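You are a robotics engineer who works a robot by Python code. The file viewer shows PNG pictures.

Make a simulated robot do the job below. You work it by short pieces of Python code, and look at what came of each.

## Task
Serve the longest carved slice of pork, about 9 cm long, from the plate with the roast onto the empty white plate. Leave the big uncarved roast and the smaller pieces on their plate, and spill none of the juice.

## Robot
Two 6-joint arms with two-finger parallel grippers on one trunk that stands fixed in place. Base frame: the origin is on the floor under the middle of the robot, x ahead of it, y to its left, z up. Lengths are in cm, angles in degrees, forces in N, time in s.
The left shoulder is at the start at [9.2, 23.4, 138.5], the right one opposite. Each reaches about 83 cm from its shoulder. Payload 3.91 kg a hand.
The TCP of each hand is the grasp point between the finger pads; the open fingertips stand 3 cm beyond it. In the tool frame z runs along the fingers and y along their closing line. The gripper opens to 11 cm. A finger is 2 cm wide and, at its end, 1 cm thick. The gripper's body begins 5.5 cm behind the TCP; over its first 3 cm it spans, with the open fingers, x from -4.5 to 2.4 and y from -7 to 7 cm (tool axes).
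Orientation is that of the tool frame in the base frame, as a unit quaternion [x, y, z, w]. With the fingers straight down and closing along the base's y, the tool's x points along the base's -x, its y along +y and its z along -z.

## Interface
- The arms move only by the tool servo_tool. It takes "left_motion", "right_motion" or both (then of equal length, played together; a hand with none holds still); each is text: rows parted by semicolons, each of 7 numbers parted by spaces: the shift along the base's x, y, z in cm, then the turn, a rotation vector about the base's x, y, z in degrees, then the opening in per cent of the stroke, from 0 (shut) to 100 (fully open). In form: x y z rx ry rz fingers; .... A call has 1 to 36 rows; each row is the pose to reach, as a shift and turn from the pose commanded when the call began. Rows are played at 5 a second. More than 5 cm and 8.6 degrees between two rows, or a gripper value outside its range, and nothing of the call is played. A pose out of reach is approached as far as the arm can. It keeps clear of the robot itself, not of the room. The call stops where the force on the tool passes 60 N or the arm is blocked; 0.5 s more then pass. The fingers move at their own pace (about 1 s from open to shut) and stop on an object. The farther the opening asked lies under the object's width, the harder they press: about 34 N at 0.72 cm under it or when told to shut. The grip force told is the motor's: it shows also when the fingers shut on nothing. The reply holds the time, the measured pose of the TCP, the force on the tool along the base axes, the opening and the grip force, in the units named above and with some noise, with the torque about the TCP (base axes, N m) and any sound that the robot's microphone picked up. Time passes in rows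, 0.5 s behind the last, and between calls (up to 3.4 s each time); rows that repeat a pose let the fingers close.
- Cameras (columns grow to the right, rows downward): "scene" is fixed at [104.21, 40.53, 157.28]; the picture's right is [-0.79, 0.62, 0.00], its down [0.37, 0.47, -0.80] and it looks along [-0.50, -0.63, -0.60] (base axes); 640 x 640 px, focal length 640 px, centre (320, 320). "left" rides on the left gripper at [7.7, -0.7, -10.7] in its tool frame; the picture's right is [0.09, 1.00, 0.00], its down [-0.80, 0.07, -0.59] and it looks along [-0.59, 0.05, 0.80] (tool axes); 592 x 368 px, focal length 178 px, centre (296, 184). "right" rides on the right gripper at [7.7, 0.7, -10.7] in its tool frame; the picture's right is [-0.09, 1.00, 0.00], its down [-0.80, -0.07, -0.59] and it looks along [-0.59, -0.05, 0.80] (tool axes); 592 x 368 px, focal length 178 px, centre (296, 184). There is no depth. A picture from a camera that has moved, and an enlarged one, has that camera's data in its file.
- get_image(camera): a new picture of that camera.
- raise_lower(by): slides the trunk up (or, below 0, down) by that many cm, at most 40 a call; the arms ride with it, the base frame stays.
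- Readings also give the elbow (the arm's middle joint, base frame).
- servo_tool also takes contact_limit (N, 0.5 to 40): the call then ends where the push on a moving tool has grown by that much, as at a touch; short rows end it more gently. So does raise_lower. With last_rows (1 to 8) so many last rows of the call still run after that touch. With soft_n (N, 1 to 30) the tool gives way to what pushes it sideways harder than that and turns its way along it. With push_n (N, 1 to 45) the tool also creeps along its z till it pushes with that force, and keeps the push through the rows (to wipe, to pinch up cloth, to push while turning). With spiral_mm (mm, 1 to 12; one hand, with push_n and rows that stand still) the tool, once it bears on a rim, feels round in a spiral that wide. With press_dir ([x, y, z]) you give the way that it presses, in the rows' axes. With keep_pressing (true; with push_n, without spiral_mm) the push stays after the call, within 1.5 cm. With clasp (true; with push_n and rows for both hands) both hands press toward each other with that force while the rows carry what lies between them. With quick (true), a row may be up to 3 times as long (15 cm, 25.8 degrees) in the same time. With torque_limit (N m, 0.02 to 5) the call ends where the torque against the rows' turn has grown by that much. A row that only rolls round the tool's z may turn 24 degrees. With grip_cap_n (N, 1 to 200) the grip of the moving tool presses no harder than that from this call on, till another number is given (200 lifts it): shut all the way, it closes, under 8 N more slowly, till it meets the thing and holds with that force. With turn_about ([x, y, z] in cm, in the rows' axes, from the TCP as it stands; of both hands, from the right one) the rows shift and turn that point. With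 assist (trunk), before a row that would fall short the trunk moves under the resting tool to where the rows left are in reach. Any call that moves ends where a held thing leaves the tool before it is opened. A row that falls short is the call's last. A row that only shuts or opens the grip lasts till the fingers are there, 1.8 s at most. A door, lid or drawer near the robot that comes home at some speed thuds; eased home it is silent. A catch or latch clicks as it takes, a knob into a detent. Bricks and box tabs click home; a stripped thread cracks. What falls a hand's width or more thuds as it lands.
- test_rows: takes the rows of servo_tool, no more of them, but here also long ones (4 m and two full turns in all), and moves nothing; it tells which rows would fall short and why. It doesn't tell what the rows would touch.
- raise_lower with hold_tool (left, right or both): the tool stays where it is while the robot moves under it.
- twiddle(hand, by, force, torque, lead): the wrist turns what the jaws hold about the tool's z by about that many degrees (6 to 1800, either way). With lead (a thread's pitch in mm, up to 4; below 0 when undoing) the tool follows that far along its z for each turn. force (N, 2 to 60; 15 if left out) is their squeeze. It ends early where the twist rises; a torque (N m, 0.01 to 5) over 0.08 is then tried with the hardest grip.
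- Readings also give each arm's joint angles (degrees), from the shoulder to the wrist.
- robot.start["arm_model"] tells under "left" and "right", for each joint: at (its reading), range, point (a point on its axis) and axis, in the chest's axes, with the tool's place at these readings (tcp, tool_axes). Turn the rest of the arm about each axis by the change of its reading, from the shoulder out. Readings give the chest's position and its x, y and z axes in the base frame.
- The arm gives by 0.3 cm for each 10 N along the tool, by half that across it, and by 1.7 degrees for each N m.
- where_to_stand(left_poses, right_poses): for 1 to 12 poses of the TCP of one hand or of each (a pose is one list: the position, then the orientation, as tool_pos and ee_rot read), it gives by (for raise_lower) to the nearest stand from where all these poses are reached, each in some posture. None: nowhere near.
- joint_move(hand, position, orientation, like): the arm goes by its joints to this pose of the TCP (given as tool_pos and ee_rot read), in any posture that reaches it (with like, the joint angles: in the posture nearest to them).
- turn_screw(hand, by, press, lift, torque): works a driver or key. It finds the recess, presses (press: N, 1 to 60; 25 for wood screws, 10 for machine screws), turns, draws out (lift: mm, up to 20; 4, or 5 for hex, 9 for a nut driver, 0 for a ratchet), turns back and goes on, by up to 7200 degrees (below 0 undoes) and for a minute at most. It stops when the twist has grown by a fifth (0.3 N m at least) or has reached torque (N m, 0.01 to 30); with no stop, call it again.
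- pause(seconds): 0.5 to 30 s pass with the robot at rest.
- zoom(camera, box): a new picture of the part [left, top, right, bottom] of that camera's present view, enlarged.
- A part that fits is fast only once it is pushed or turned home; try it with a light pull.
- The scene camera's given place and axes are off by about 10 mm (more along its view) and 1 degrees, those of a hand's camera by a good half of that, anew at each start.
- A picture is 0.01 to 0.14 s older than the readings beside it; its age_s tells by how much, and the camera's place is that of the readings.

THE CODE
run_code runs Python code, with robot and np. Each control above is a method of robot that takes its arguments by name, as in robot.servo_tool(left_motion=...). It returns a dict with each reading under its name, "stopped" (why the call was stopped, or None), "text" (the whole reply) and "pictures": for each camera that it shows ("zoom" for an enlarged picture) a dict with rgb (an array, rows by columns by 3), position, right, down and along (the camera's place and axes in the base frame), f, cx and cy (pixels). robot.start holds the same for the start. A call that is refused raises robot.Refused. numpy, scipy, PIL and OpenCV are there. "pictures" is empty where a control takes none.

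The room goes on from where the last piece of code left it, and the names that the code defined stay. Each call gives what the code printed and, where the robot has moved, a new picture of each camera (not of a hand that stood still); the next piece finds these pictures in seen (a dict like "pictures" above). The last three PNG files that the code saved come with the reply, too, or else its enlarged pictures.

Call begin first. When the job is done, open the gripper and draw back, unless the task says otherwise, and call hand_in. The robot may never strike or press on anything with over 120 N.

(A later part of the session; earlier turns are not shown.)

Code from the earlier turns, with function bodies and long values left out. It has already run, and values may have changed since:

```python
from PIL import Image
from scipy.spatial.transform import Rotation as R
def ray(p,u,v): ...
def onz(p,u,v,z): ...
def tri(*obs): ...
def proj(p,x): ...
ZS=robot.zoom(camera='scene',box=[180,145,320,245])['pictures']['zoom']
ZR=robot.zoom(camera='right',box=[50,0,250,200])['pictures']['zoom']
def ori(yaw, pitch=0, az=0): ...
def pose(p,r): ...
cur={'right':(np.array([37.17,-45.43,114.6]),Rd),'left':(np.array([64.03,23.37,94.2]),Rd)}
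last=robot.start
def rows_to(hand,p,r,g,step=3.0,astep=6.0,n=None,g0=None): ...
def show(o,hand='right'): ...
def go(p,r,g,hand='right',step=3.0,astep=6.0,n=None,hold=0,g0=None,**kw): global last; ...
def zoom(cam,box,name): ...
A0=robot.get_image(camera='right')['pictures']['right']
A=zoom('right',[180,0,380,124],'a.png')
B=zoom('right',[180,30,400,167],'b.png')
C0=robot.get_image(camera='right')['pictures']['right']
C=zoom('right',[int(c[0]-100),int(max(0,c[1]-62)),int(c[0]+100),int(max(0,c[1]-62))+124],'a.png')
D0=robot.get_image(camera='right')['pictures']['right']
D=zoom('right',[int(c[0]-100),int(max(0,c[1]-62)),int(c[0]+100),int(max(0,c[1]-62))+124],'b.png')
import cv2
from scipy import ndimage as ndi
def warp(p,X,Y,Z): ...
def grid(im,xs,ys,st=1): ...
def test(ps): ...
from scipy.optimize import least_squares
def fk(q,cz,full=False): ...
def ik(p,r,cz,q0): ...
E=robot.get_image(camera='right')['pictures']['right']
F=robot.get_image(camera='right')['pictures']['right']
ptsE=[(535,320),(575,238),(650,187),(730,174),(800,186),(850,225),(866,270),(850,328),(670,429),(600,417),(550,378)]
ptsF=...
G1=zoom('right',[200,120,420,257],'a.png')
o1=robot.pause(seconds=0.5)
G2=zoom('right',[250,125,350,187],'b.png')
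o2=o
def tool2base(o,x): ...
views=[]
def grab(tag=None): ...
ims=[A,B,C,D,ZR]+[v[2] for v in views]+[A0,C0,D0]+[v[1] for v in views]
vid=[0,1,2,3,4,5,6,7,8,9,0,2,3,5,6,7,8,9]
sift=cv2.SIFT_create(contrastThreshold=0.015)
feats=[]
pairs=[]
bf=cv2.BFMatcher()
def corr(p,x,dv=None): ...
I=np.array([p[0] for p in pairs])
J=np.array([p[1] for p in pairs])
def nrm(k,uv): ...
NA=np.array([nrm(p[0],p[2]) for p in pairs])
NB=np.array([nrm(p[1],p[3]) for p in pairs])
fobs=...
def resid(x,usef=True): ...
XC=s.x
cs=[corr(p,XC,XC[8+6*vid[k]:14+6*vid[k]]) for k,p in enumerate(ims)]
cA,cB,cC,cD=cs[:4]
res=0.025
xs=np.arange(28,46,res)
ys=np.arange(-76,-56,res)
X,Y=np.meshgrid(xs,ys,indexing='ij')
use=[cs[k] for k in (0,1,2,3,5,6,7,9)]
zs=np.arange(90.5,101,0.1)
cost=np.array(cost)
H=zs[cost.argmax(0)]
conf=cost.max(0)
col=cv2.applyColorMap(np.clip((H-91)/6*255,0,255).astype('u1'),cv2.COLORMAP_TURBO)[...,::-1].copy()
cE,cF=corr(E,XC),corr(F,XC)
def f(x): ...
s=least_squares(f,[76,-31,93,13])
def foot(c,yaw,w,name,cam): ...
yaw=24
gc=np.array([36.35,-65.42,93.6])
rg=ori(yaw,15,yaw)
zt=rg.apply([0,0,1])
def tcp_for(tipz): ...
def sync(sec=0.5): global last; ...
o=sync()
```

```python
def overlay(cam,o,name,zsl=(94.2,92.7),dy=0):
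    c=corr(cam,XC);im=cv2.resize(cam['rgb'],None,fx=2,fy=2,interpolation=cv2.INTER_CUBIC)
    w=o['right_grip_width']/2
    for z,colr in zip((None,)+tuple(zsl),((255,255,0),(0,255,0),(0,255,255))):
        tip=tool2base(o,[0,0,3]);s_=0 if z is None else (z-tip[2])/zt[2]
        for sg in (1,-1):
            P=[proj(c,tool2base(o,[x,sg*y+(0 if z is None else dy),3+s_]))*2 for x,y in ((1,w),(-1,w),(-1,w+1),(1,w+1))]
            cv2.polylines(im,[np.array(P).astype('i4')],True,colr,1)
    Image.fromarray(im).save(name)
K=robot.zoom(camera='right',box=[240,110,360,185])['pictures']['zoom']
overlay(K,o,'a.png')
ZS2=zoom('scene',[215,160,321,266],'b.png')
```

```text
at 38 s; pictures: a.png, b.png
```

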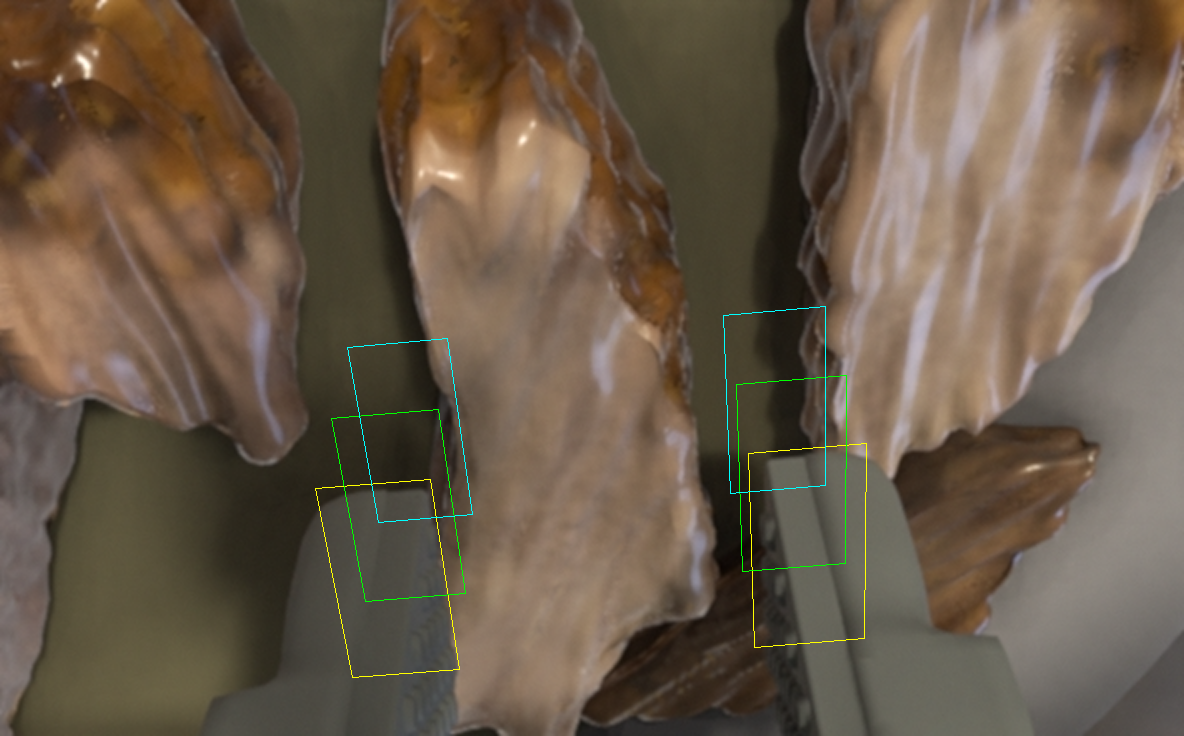

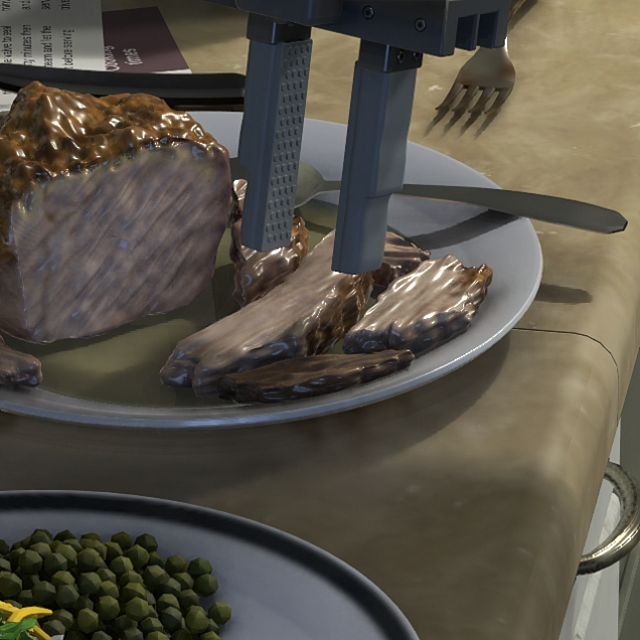

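```python
av=np.array([np.cos(np.radians(yaw)),np.sin(np.radians(yaw)),0]);nv=np.array([-av[1],av[0],0])
print((np.array(o['right_tool_pos'])-tcp_for(95.47))@nv)
gc=gc-0.2*nv+0.3*av
o=go(tcp_for(95.4),rg,24.3,n=1,hold=1)
o=go(tcp_for(94.3),rg,24.3,step=0.3,hold=1,contact_limit=2.5)
o=sync();show(o);print(tcp_for(94.3))
K=robot.zoom(camera='right',box=[240,110,360,185])['pictures']['zoom']
overlay(K,o,'a.png',zsl=(93.5,92.7))
ZS2=zoom('scene',[215,160,321,266],'b.png')
```

```text
0.08919061504406502
t 38.3 stop None pos [35.52, -65.91, 98.51] rot [-0.207, 0.97, 0.027, 0.128] F [-0.1, 0.3, 0.3] T [0.0, 0.01, -0.03] w 2.73 gf 0.2 q [-12.4, 70.3, 0.0, 72.7, 86.8, -62.1, -49.0] elbow [5.33, -56.33, 126.23] chest [0.4, -0.37, 137.74]
t 39.4 stop None pos [35.77, -65.92, 97.29] rot [-0.207, 0.97, 0.027, 0.128] F [0.3, 0.4, 0.2] T [0.01, -0.01, 0.03] w 2.73 gf 0.0 q [-10.8, 68.2, 0.0, 71.2, 84.6, -62.7, -49.7] elbow [5.92, -56.17, 124.83] chest [0.39, -0.36, 137.74]
t 39.9 stop None pos [35.78, -65.96, 97.28] rot [-0.207, 0.97, 0.027, 0.128] F [-0.3, -0.8, -0.1] T [0.03, 0.01, 0.02] w 2.73 gf 0.0 q [-10.6, 68.1, 0.0, 71.0, 84.6, -62.8, -49.8] elbow [5.92, -56.17, 124.83] chest [0.37, -0.35, 137.74]
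[ 35.82473344 -65.872791    97.19777748]
at 40 s; pictures: scene, right, a.png, b.png
```

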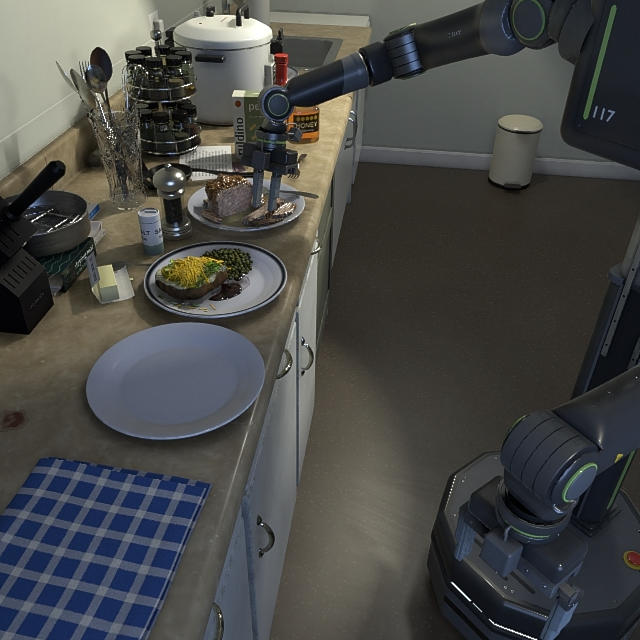

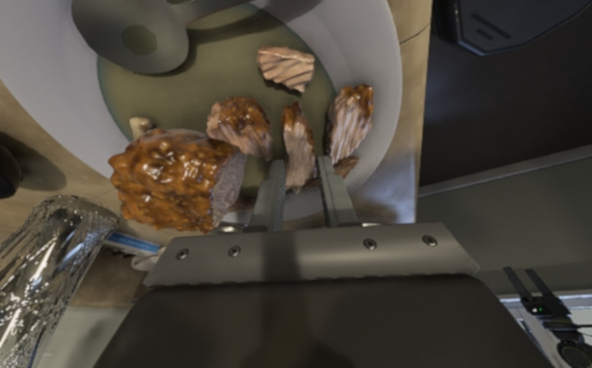

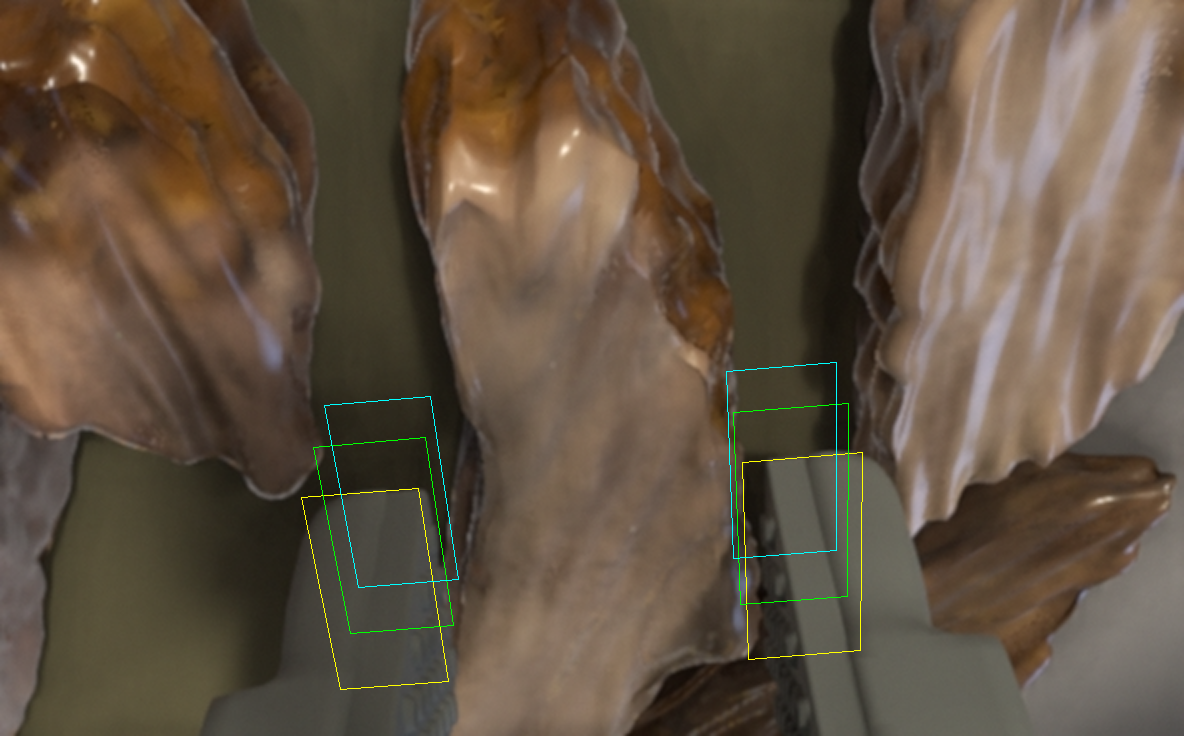

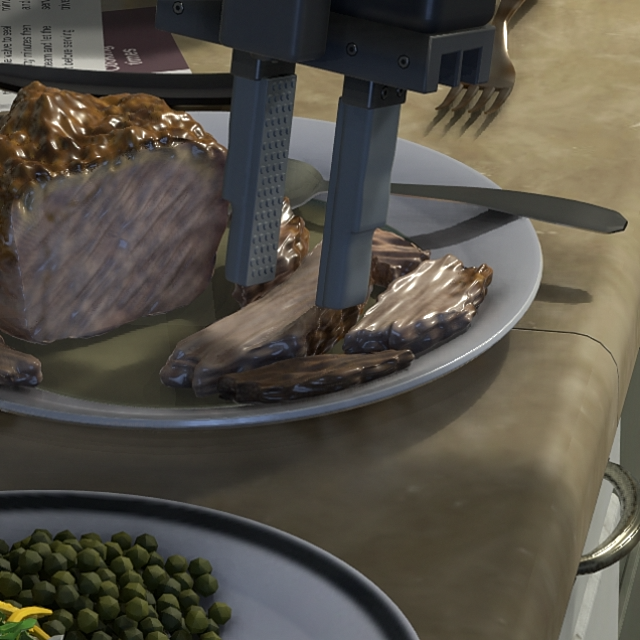

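```python
p=cur['right'][0]+zt*(1.65/0.966)+0.03*nv
o=go(p,cur['right'][1],24.3,step=0.25,hold=1,contact_limit=2.5)
o=sync(1.0);show(o);print(tool2base(o,[0,0,3]))
K=zoom('right',[220,90,380,190],'a.png')
ZS2=zoom('scene',[215,160,321,266],'b.png')
```

```text
time: 41.6
left_tool_pos: [64.07, 23.39, 94.11]
left_ee_rot: [0.0, 1.0, 0.001, -0.001]
left_wrist_force: [-0.2, 0.1, 0.1]
left_torque: [0.04, -0.01, 0.02]
left_grip_width: 11.01
left_grasp_force: 0.1
left_joint angles: [43.9, 8.1, 0.0, 48.7, 9.8, -91.6, 4.6]
left_elbow: [34.6, 25.54, 114.4]
right_tool_pos: [35.95, -65.83, 96.41]
right_ee_rot: [-0.207, 0.97, 0.027, 0.128]
right_wrist_force: [-0.8, 0.0, -0.7]
right_torque: [-0.01, -0.01, 0.01]
right_grip_width: 2.73
right_grasp_force: 0.1
right_joint angles: [-9.8, 66.7, 0.0, 70.0, 83.3, -62.9, -50.4]
right_elbow: [6.11, -55.63, 123.7]
right joints allow a turn about the tool's z of: [220.0, -120.0]
trunk travel left (down, up): [-87.3, 6.7]
chest position: [0.39, -0.38, 137.74]
chest axes: [[1.0, 0.0, -0.0037], [0.0, 1.0, 0.0021], [0.0037, -0.0021, 1.0]]
stopped in row 6 (right hand): the force on the tool changed by as much as was asked; the commanded pose now lies on the row's line, as far along as the tool got
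t 41.6 stop stopped in row 6 (right hand): the force on the tool changed by as much as was asked; the commanded pose now lies on the row's line, as far along as the tool got pos [35.95, -65.83, 96.41] rot [-0.207, 0.97, 0.027, 0.128] F [-0.8, 0.0, -0.7] T [-0.01, -0.01, 0.01] w 2.73 gf 0.1 q [-9.8, 66.7, 0.0, 70.0, 83.3, -62.9, -50.4] elbow [6.11, -55.63, 123.7] chest [0.39, -0.38, 137.74]
t 42.6 stop None pos [35.95, -65.81, 96.46] rot [-0.207, 0.97, 0.027, 0.128] F [0.5, 0.4, -0.3] T [0.04, -0.03, -0.02] w 2.73 gf 0.0 q [-9.8, 66.7, 0.0, 70.0, 83.3, -62.9, -50.4] elbow [6.27, -55.64, 123.91] chest [0.38, -0.35, 137.74]
[ 36.66081328 -65.49415626  93.56258957]
at 43 s; pictures: scene, right, a.png, b.png
```

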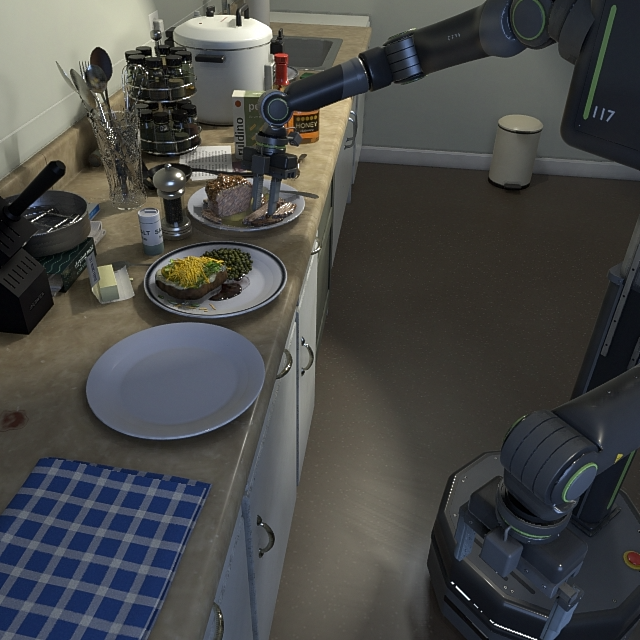

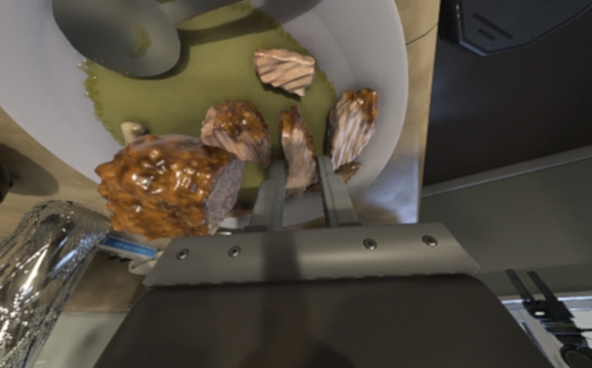

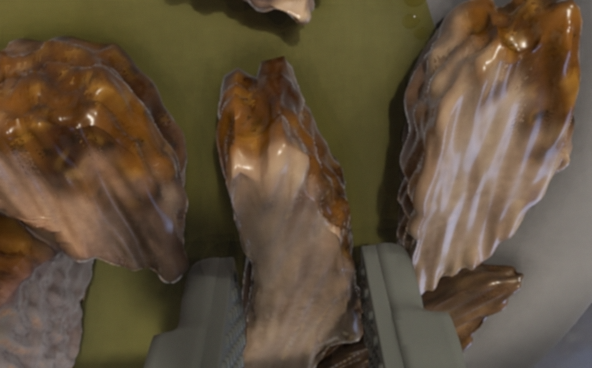

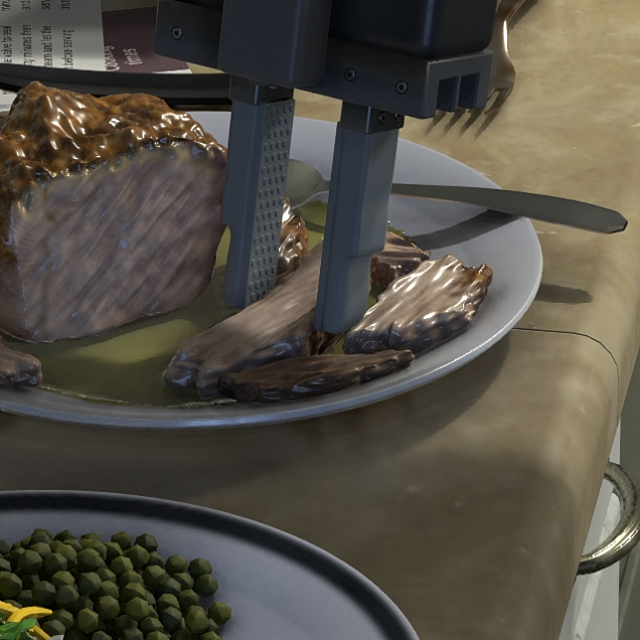

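```python
K=zoom('right',[255,135,355,197],'a.png')
Image.fromarray(cv2.resize((255*(K['rgb']/255.)**0.7).astype('u1'),None,fx=2,fy=2,interpolation=cv2.INTER_CUBIC)).save('a.png')
ZS3=zoom('scene',[180,145,320,245],'b.png')
d=np.abs(ZS3['rgb'].astype(int)-ZS['rgb'].astype(int)).sum(-1)
Image.fromarray(np.clip(d*2,0,255).astype('u1')).save('c.png')
```

```text
at 43 s; pictures: a.png, b.png, c.png
```

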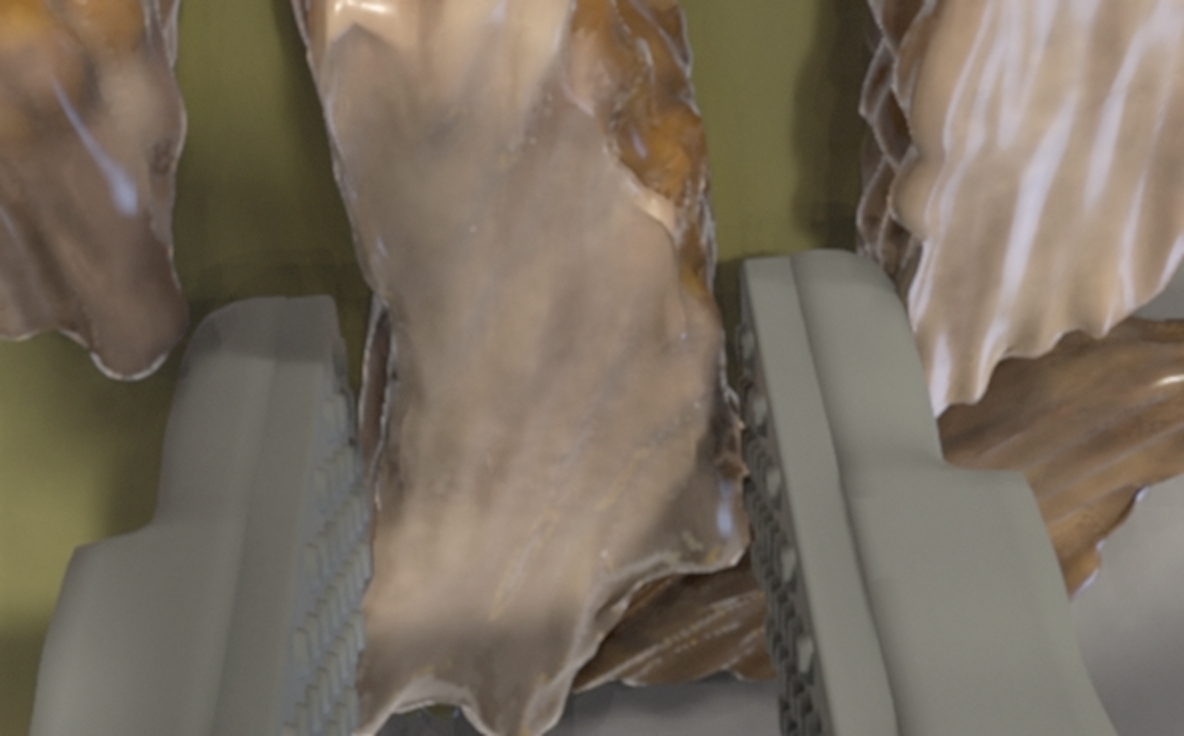

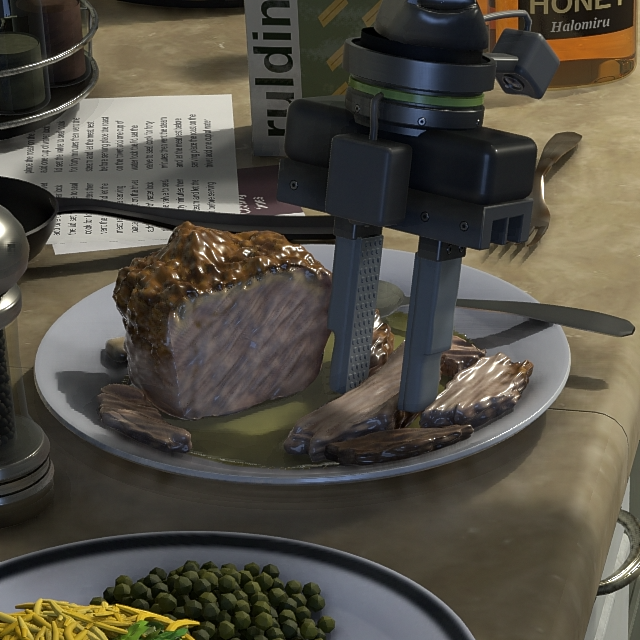

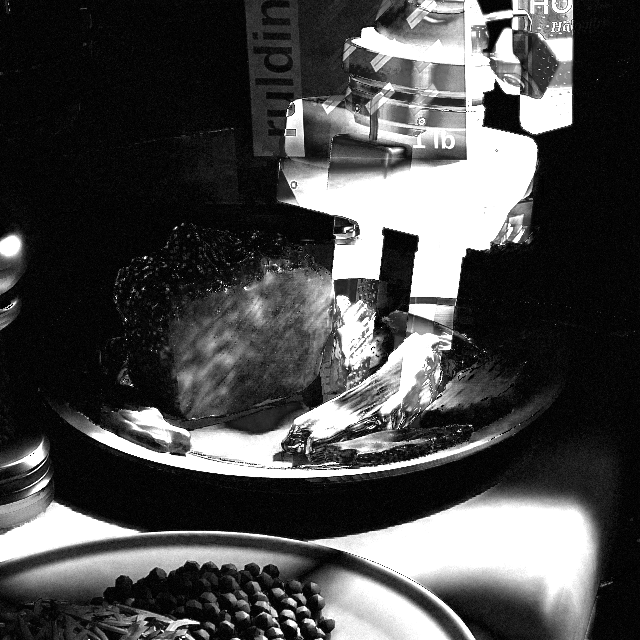

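```python
o=go(cur['right'][0],cur['right'][1],28.3,n=1,hold=3)
p=cur['right'][0]+zt*(0.75/0.966)
o=go(p,cur['right'][1],28.3,step=0.13,hold=2,contact_limit=2.5)
o=sync(1.0);show(o);print(tool2base(o,[0,0,3]))
K=zoom('right',[220,90,380,190],'a.png')
ZS2=zoom('scene',[215,160,321,266],'b.png')
```

```text
t 44.3 stop None pos [35.92, -65.81, 96.42] rot [-0.207, 0.97, 0.027, 0.127] F [0.3, -0.7, -0.3] T [0.0, 0.01, 0.02] w 3.13 gf 0.1 q [-9.7, 66.7, 0.0, 69.9, 83.3, -63.0, -50.4] elbow [6.29, -55.61, 123.9] chest [0.38, -0.36, 137.74]
t 46.1 stop None pos [36.18, -65.75, 95.71] rot [-0.207, 0.97, 0.027, 0.127] F [0.2, -0.3, 1.7] T [0.01, -0.03, -0.04] w 3.13 gf 0.0 q [-8.9, 65.6, 0.0, 68.9, 82.3, -63.2, -50.9] elbow [6.31, -55.51, 123.41] chest [0.39, -0.35, 137.74]
t 47.2 stop None pos [36.17, -65.75, 95.71] rot [-0.207, 0.97, 0.027, 0.127] F [-0.2, -0.9, 1.0] T [-0.01, 0.02, 0.01] w 3.13 gf 0.0 q [-8.9, 65.6, 0.0, 69.0, 82.3, -63.2, -50.9] elbow [6.31, -55.51, 123.41] chest [0.39, -0.35, 137.74]
[ 36.87517796 -65.43531701  92.81108664]
at 47 s; pictures: scene, right, a.png, b.png
```

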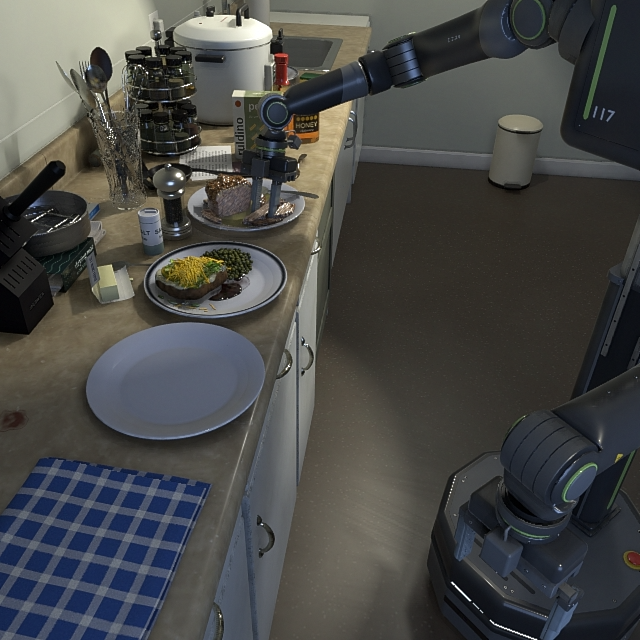

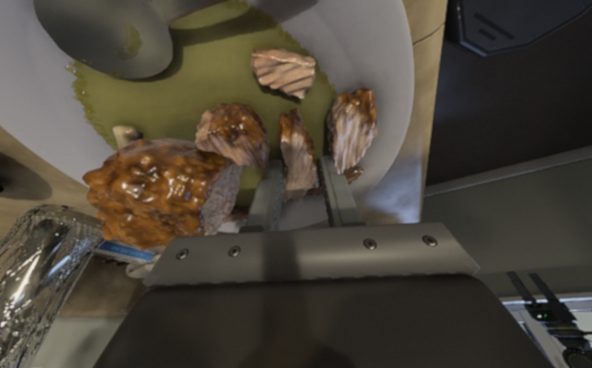

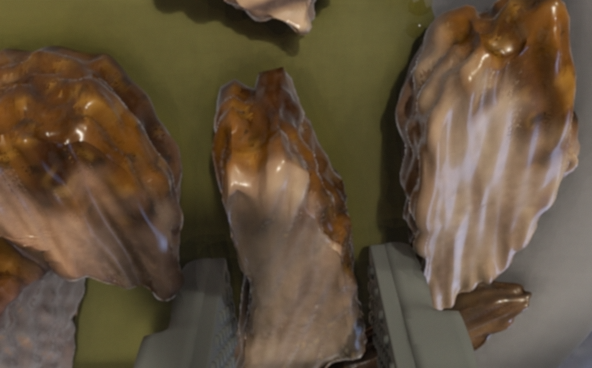

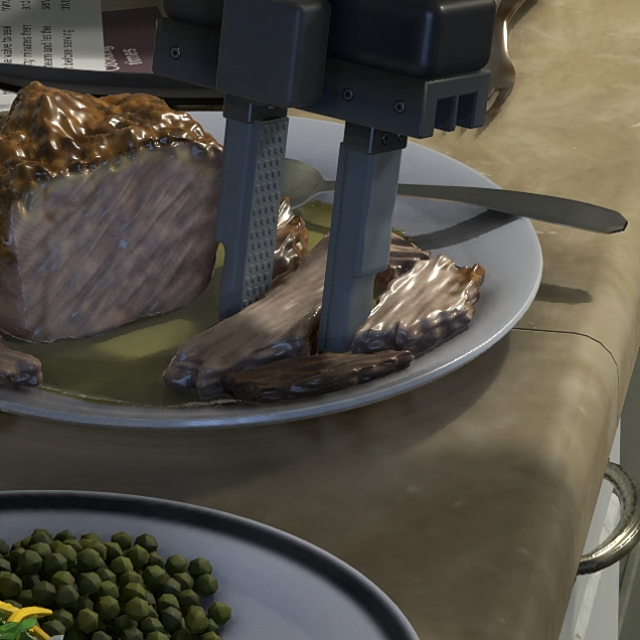

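```python
o=go(cur['right'][0],cur['right'][1],0,n=1,hold=6,grip_cap_n=6)
o=sync(1.0);show(o)
og=o
K=zoom('right',[220,90,380,190],'a.png');Kg=K
ZS2=zoom('scene',[215,160,321,266],'b.png')
```

```text
t 52.9 stop None pos [36.18, -65.78, 95.66] rot [-0.208, 0.969, 0.031, 0.127] F [0.5, 0.5, 0.9] T [0.01, 0.01, -0.01] w 2.47 gf 3.8 q [-8.6, 65.4, 0.0, 68.5, 82.4, -63.5, -51.3] elbow [6.5, -55.05, 123.02] chest [0.38, -0.33, 137.74]
t 53.9 stop None pos [36.18, -65.78, 95.66] rot [-0.208, 0.969, 0.031, 0.127] F [-0.2, 0.2, 2.0] T [0.04, 0.0, 0.0] w 2.47 gf 4.1 q [-8.6, 65.4, 0.0, 68.5, 82.4, -63.5, -51.3] elbow [6.5, -55.05, 123.02] chest [0.38, -0.33, 137.74]
at 54 s; pictures: scene, right, a.png, b.png
```

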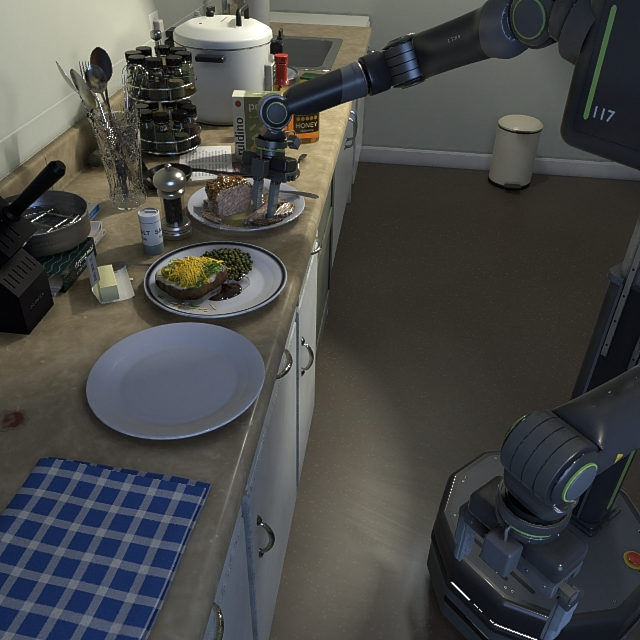

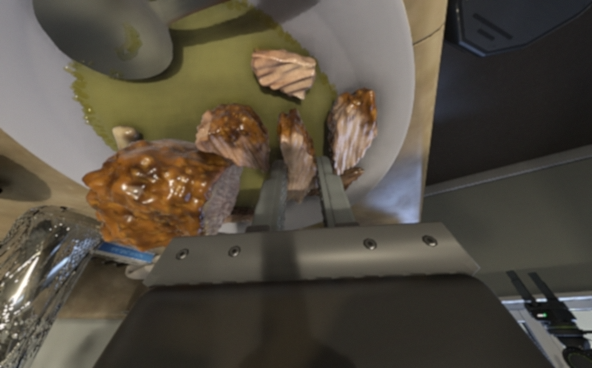

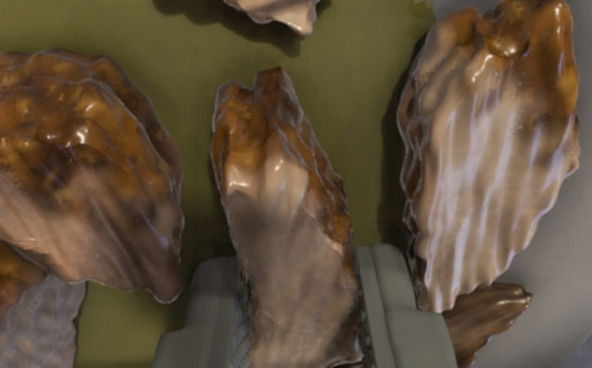

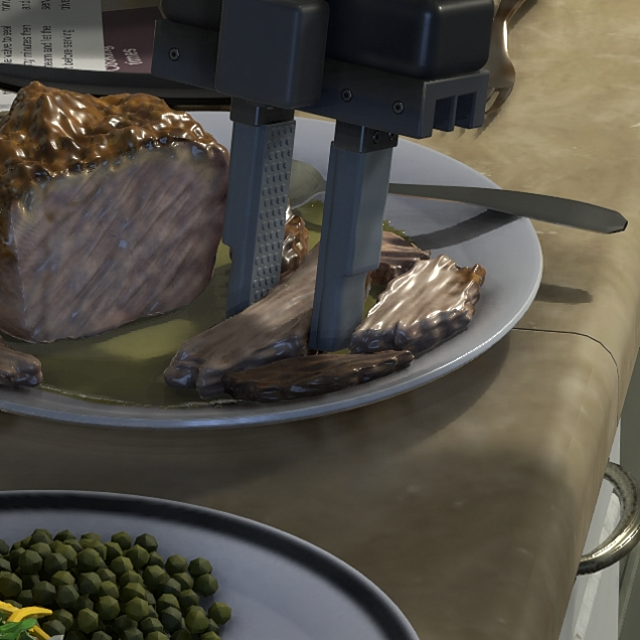

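```python
o=go(cur['right'][0],cur['right'][1],0,n=1,hold=3,grip_cap_n=8)
p0=cur['right'][0].copy()
o=go(p0+np.array([0,0,1.0])-0.1*nv,cur['right'][1],0,step=0.2)
o=go(p0+np.array([0,0,3.2])-0.2*nv-0.2*av,cur['right'][1],0,step=0.3)
o=sync(2.0);show(o)
K=zoom('right',[220,90,380,190],'a.png')
ZS2=zoom('scene',[215,160,321,266],'b.png')
```

```text
t 54.8 stop None pos [36.23, -65.74, 95.72] rot [-0.207, 0.97, 0.03, 0.127] F [-0.9, 0.9, 1.2] T [0.04, -0.05, 0.02] w 2.38 gf 6.2 q [-8.4, 65.4, 0.0, 68.2, 82.4, -63.7, -51.5] elbow [6.49, -55.29, 122.99] chest [0.36, -0.32, 137.74]
t 56.5 stop None pos [36.17, -65.81, 96.74] rot [-0.207, 0.97, 0.03, 0.127] F [-0.1, 0.7, -0.6] T [-0.01, 0.01, -0.01] w 2.36 gf 5.3 q [-9.0, 66.8, 0.0, 69.5, 83.4, -63.9, -50.5] elbow [6.34, -55.6, 124.1] chest [0.39, -0.36, 137.74]
t 58.3 stop None pos [36.14, -65.97, 98.93] rot [-0.207, 0.97, 0.03, 0.126] F [-0.1, 0.3, -0.1] T [-0.01, -0.02, 0.0] w 2.36 gf 6.1 q [-11.0, 70.3, 0.0, 72.2, 86.4, -63.7, -48.7] elbow [5.95, -56.59, 126.0] chest [0.38, -0.36, 137.74]
t 60.3 stop None pos [36.16, -65.94, 98.9] rot [-0.207, 0.97, 0.03, 0.127] F [0.2, -0.2, -0.4] T [0.0, -0.02, -0.05] w 2.36 gf 6.1 q [-10.9, 70.3, 0.0, 72.2, 86.5, -63.7, -48.7] elbow [5.82, -56.48, 126.03] chest [0.39, -0.37, 137.74]
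at 60 s; pictures: scene, right, a.png, b.png
```

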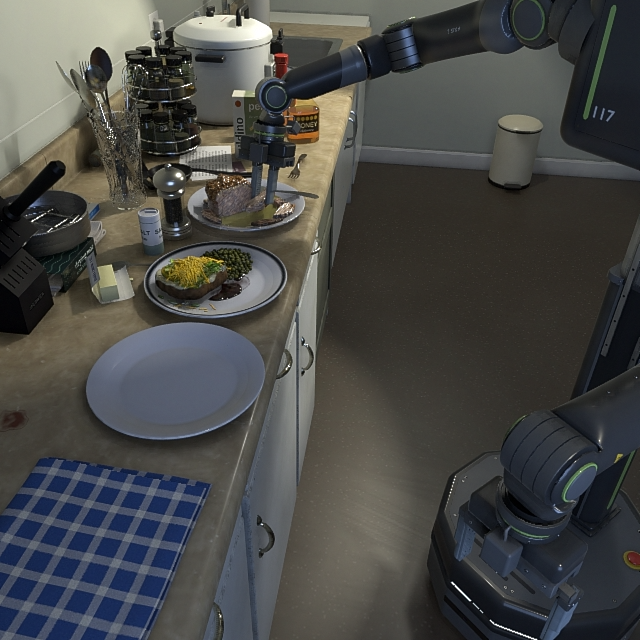

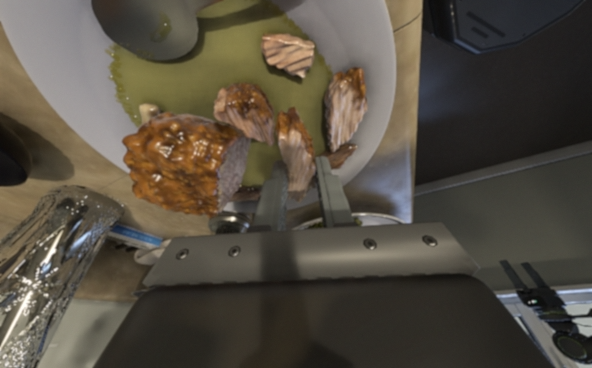

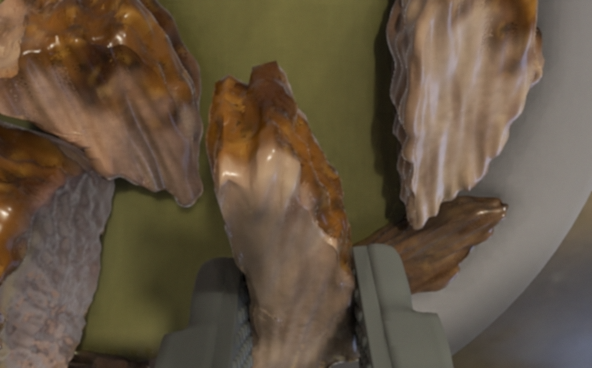

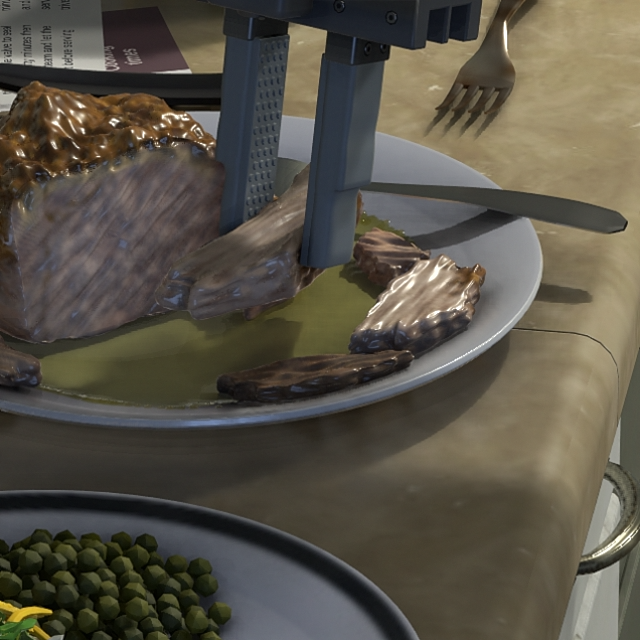

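```python
K1=K
o=sync(6.0);show(o)
o=go(cur['right'][0]+np.array([0.5,0.5,6.5]),rg,0,step=0.6)
o=sync(2.0);show(o)
K=robot.zoom(camera='right',box=[220,90,380,190])['pictures']['zoom']
Image.fromarray(np.hstack([K1['rgb'],K['rgb']])).save('a.png')
ZS2=zoom('scene',[180,120,320,260],'b.png')
print(test([([48,-53,106],ori(18,15,18)),([62,-39,106],ori(8,15,8)),([70,-31,104],ori(0,15,0))]))
```

```text
t 66.3 stop None pos [36.16, -65.95, 98.9] rot [-0.207, 0.97, 0.03, 0.127] F [0.2, -0.3, -0.4] T [0.02, 0.0, 0.0] w 2.36 gf 5.8 q [-10.9, 70.3, 0.0, 72.2, 86.5, -63.7, -48.7] elbow [5.82, -56.48, 126.03] chest [0.39, -0.37, 137.74]
t 68.8 stop None pos [36.69, -65.52, 105.49] rot [-0.207, 0.969, 0.027, 0.128] F [-0.1, 0.1, 0.0] T [0.0, -0.03, -0.01] w 2.36 gf 5.8 q [-16.8, 81.7, 0.0, 79.5, 96.2, -61.0, -43.6] elbow [5.66, -58.28, 132.89] chest [0.38, -0.36, 137.74]
t 70.8 stop None pos [36.71, -65.53, 105.5] rot [-0.207, 0.969, 0.027, 0.128] F [0.8, 0.4, 0.1] T [-0.02, -0.05, 0.02] w 2.36 gf 5.6 q [-16.7, 81.7, 0.0, 79.5, 96.2, -61.1, -43.6] elbow [5.66, -58.28, 132.89] chest [0.39, -0.37, 137.74]
every row is in reach
at 71 s; pictures: scene, right, a.png, b.png
```

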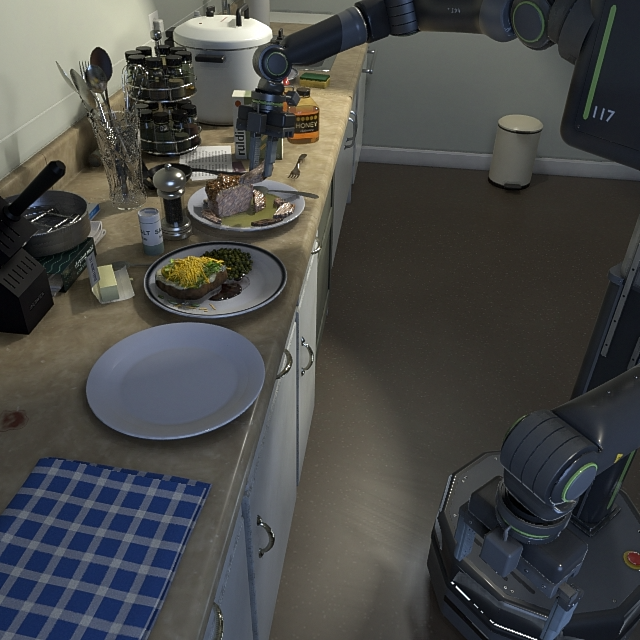

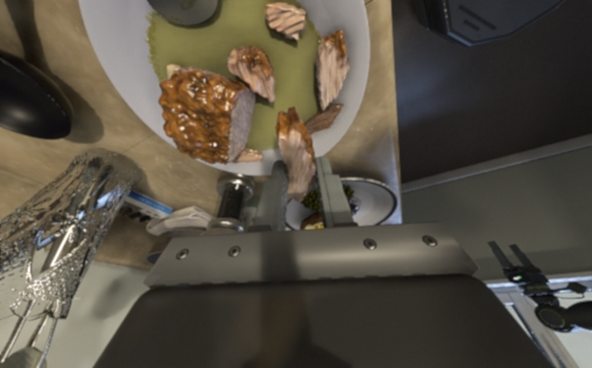

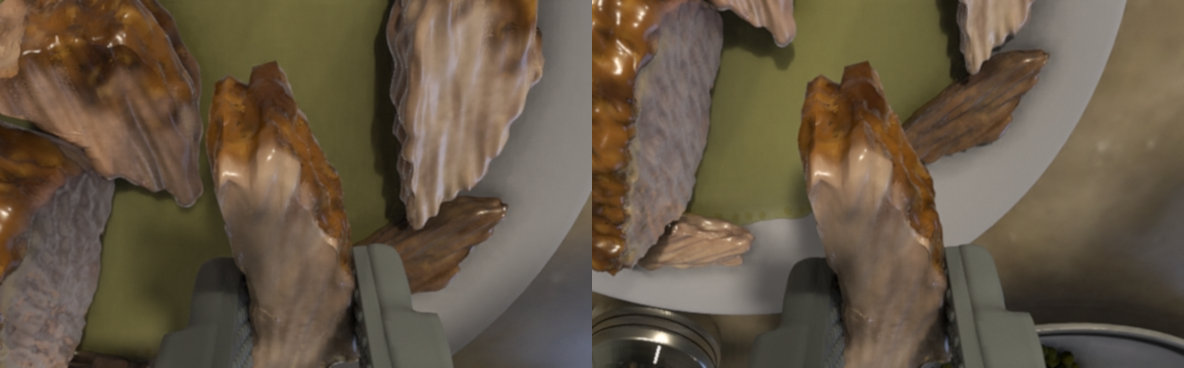

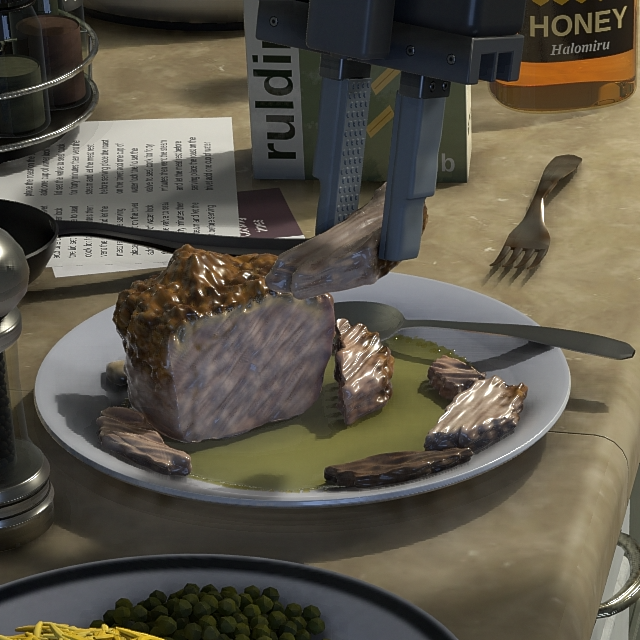

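```python
def smooth(p,r,g,n,**kw):
    global last
    p0,r0=cur['right'];dp=np.array(p,float)-p0; rv=(r*r0.inv()).as_rotvec(degrees=True)
    rows=[]
    for i in range(1,n+1):
        s=0.5-0.5*np.cos(np.pi*i/n)
        rows.append(' '.join('%.3f'%x for x in list(dp*s)+list(rv*s)+[g]))
    t=robot.test_rows(right_motion=';'.join(rows))['text']
    if 'every row' not in t: print(t); return None
    o=robot.servo_tool(right_motion=';'.join(rows),**kw);last=o
    cur['right']=(np.array(o['right_tool_pos']),R.from_quat(o['right_ee_rot']));show(o)
    if o['stopped']: print(o['text'])
    return o
o=smooth([71,-30,105],ori(0,15,0),0,36)
o=sync();
K=zoom('right',[220,90,380,190],'a.png')
for cz in (130,128,126,124):
    for p in ([71,-30,105],[74.5,-28.3,101],[74.5,-28.3,95.5],[75.3,-28.3,95.5],[72,-28.3,105]):
        print(cz,p,ik(np.array(p),ori(0,15,0),cz,o['right_joint angles']))
```

```text
t 78.9 stop None pos [70.85, -29.94, 104.75] rot [0.001, 0.992, -0.002, 0.129] F [-1.1, 0.0, 0.7] T [0.02, -0.01, -0.02] w 2.36 gf 5.9 q [48.7, 17.2, 0.0, 56.5, 15.9, -89.9, 2.2] elbow [37.12, -30.31, 117.95] chest [0.75, -0.08, 137.82]
130 [71, -30, 105] (array([ 54.4,  19.5,   0. ,  59.5,  18.1, -98.8,   3.3]), 0.0)
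130 [74.5, -28.3, 101] (array([ 60.1,  16.3,   0. ,  40.5,  15.4, -85.6,   1.2]), 0.0)
130 [74.5, -28.3, 95.5] (array([ 59.5,  14.9,   0. ,  31.3,  14.8, -75.8,  -0.3]), 0.0)
130 [75.3, -28.3, 95.5] (array([ 63.1,  14.9,   0. ,  23.7,  15.1, -71.9,  -1.4]), 0.0)
130 [72, -28.3, 105] (array([ 56.4,  17.6,   0. ,  56.2,  16.5, -97.3,   3.8]), 0.0)
128 [71, -30, 105] (array([  55.8,   20.1,    0. ,   60.5,   18.7, -101.2,    3.6]), 0.0)
128 [74.5, -28.3, 101] (array([ 60.9,  16.8,   0. ,  42.7,  15.7, -88.5,   1.6]), 0.0)
128 [74.5, -28.3, 95.5] (array([ 59.4,  15.4,   0. ,  35.4,  14.9, -79.8,   0.3]), 0.0)
128 [75.3, -28.3, 95.5] (array([ 62.3,  15.4,   0. ,  29.1,  15.1, -76.5,  -0.6]), 0.0)
128 [72, -28.3, 105] (array([ 57.8,  18.2,   0. ,  57.2,  17. , -99.7,   4.1]), 0.0)
126 [71, -30, 105] (array([  57.4,   20.7,    0. ,   61.2,   19.2, -103.5,    4. ]), 0.0)
126 [74.5, -28.3, 101] (array([ 61.9,  17.3,   0. ,  44.4,  16. , -91.2,   1.9]), 0.0)
126 [74.5, -28.3, 95.5] (array([ 59.7,  15.9,   0. ,  38.6,  15.2, -83.2,   0.8]), 0.0)
126 [75.3, -28.3, 95.5] (array([ 62.3,  15.9,   0. ,  33. ,  15.2, -80.4,   0. ]), 0.0)
126 [72, -28.3, 105] (array([  59.3,   18.7,    0. ,   58. ,   17.5, -102. ,    4.4]), 0.0)
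124 [71, -30, 105] (array([  59. ,   21.3,    0. ,   61.6,   19.7, -105.6,    4.2]), 0.0)
124 [74.5, -28.3, 101] (array([ 63.1,  17.9,   0. ,  45.6,  16.3, -93.7,   2.2]), 0.0)
124 [74.5, -28.3, 95.5] (array([ 60.3,  16.4,   0. ,  41.1,  15.4, -86.4,   1.3]), 0.0)
124 [75.3, -28.3, 95.5] (array([ 62.6,  16.4,   0. ,  36. ,  15.4, -83.7,   0.5]), 0.0)
124 [72, -28.3, 105] (array([  61. ,   19.3,    0. ,   58.4,   17.9, -104.1,    4.6]), 0.0)
at 79 s; pictures: scene, right, a.png
```

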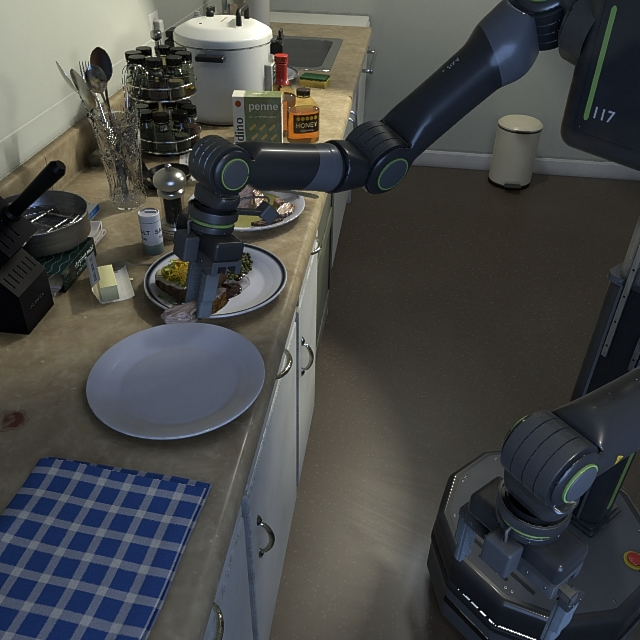

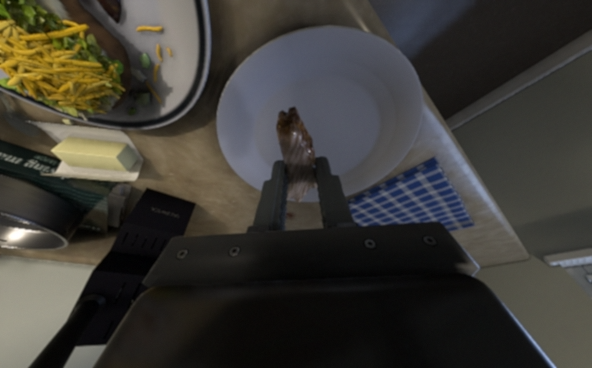

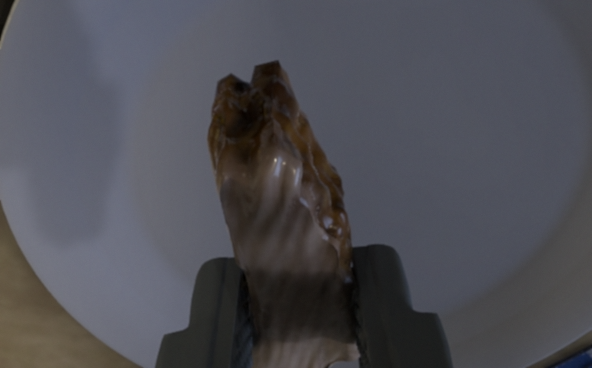

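```python
o=robot.raise_lower(by=-10,hold_tool='right');show(o)
o=sync()
o=smooth([75.3,-28.2,98.2],ori(0,15,0),0,14)
o=sync(1.5);show(o)
K=zoom('right',[190,40,410,200],'a.png')
ZS2=zoom('scene',[80,270,280,470],'b.png')
```

```text
t 81.7 stop None pos [70.9, -29.95, 104.97] rot [0.001, 0.992, -0.001, 0.129] F [-0.5, -0.3, -0.2] T [0.01, -0.01, 0.01] w 2.36 gf 5.5 q [54.7, 20.2, 0.0, 63.8, 18.6, -103.3, 4.4] elbow [39.02, -31.33, 111.29] chest [0.63, -0.11, 127.71]
t 85.7 stop None pos [75.36, -28.26, 98.19] rot [0.001, 0.991, 0.001, 0.131] F [-0.2, -0.3, -0.2] T [0.0, 0.01, -0.01] w 2.36 gf 5.5 q [60.2, 16.2, 0.0, 39.7, 15.3, -84.7, 1.2] elbow [41.05, -28.53, 113.69] chest [0.64, -0.09, 127.71]
t 87.2 stop None pos [75.32, -28.17, 98.23] rot [0.001, 0.991, 0.001, 0.131] F [0.3, 0.0, -0.6] T [0.0, 0.0, 0.03] w 2.36 gf 5.7 q [60.1, 16.2, 0.0, 40.0, 15.3, -84.8, 1.3] elbow [40.87, -28.29, 113.54] chest [0.64, -0.09, 127.71]
at 87 s; pictures: scene, right, left, a.png, b.png
```

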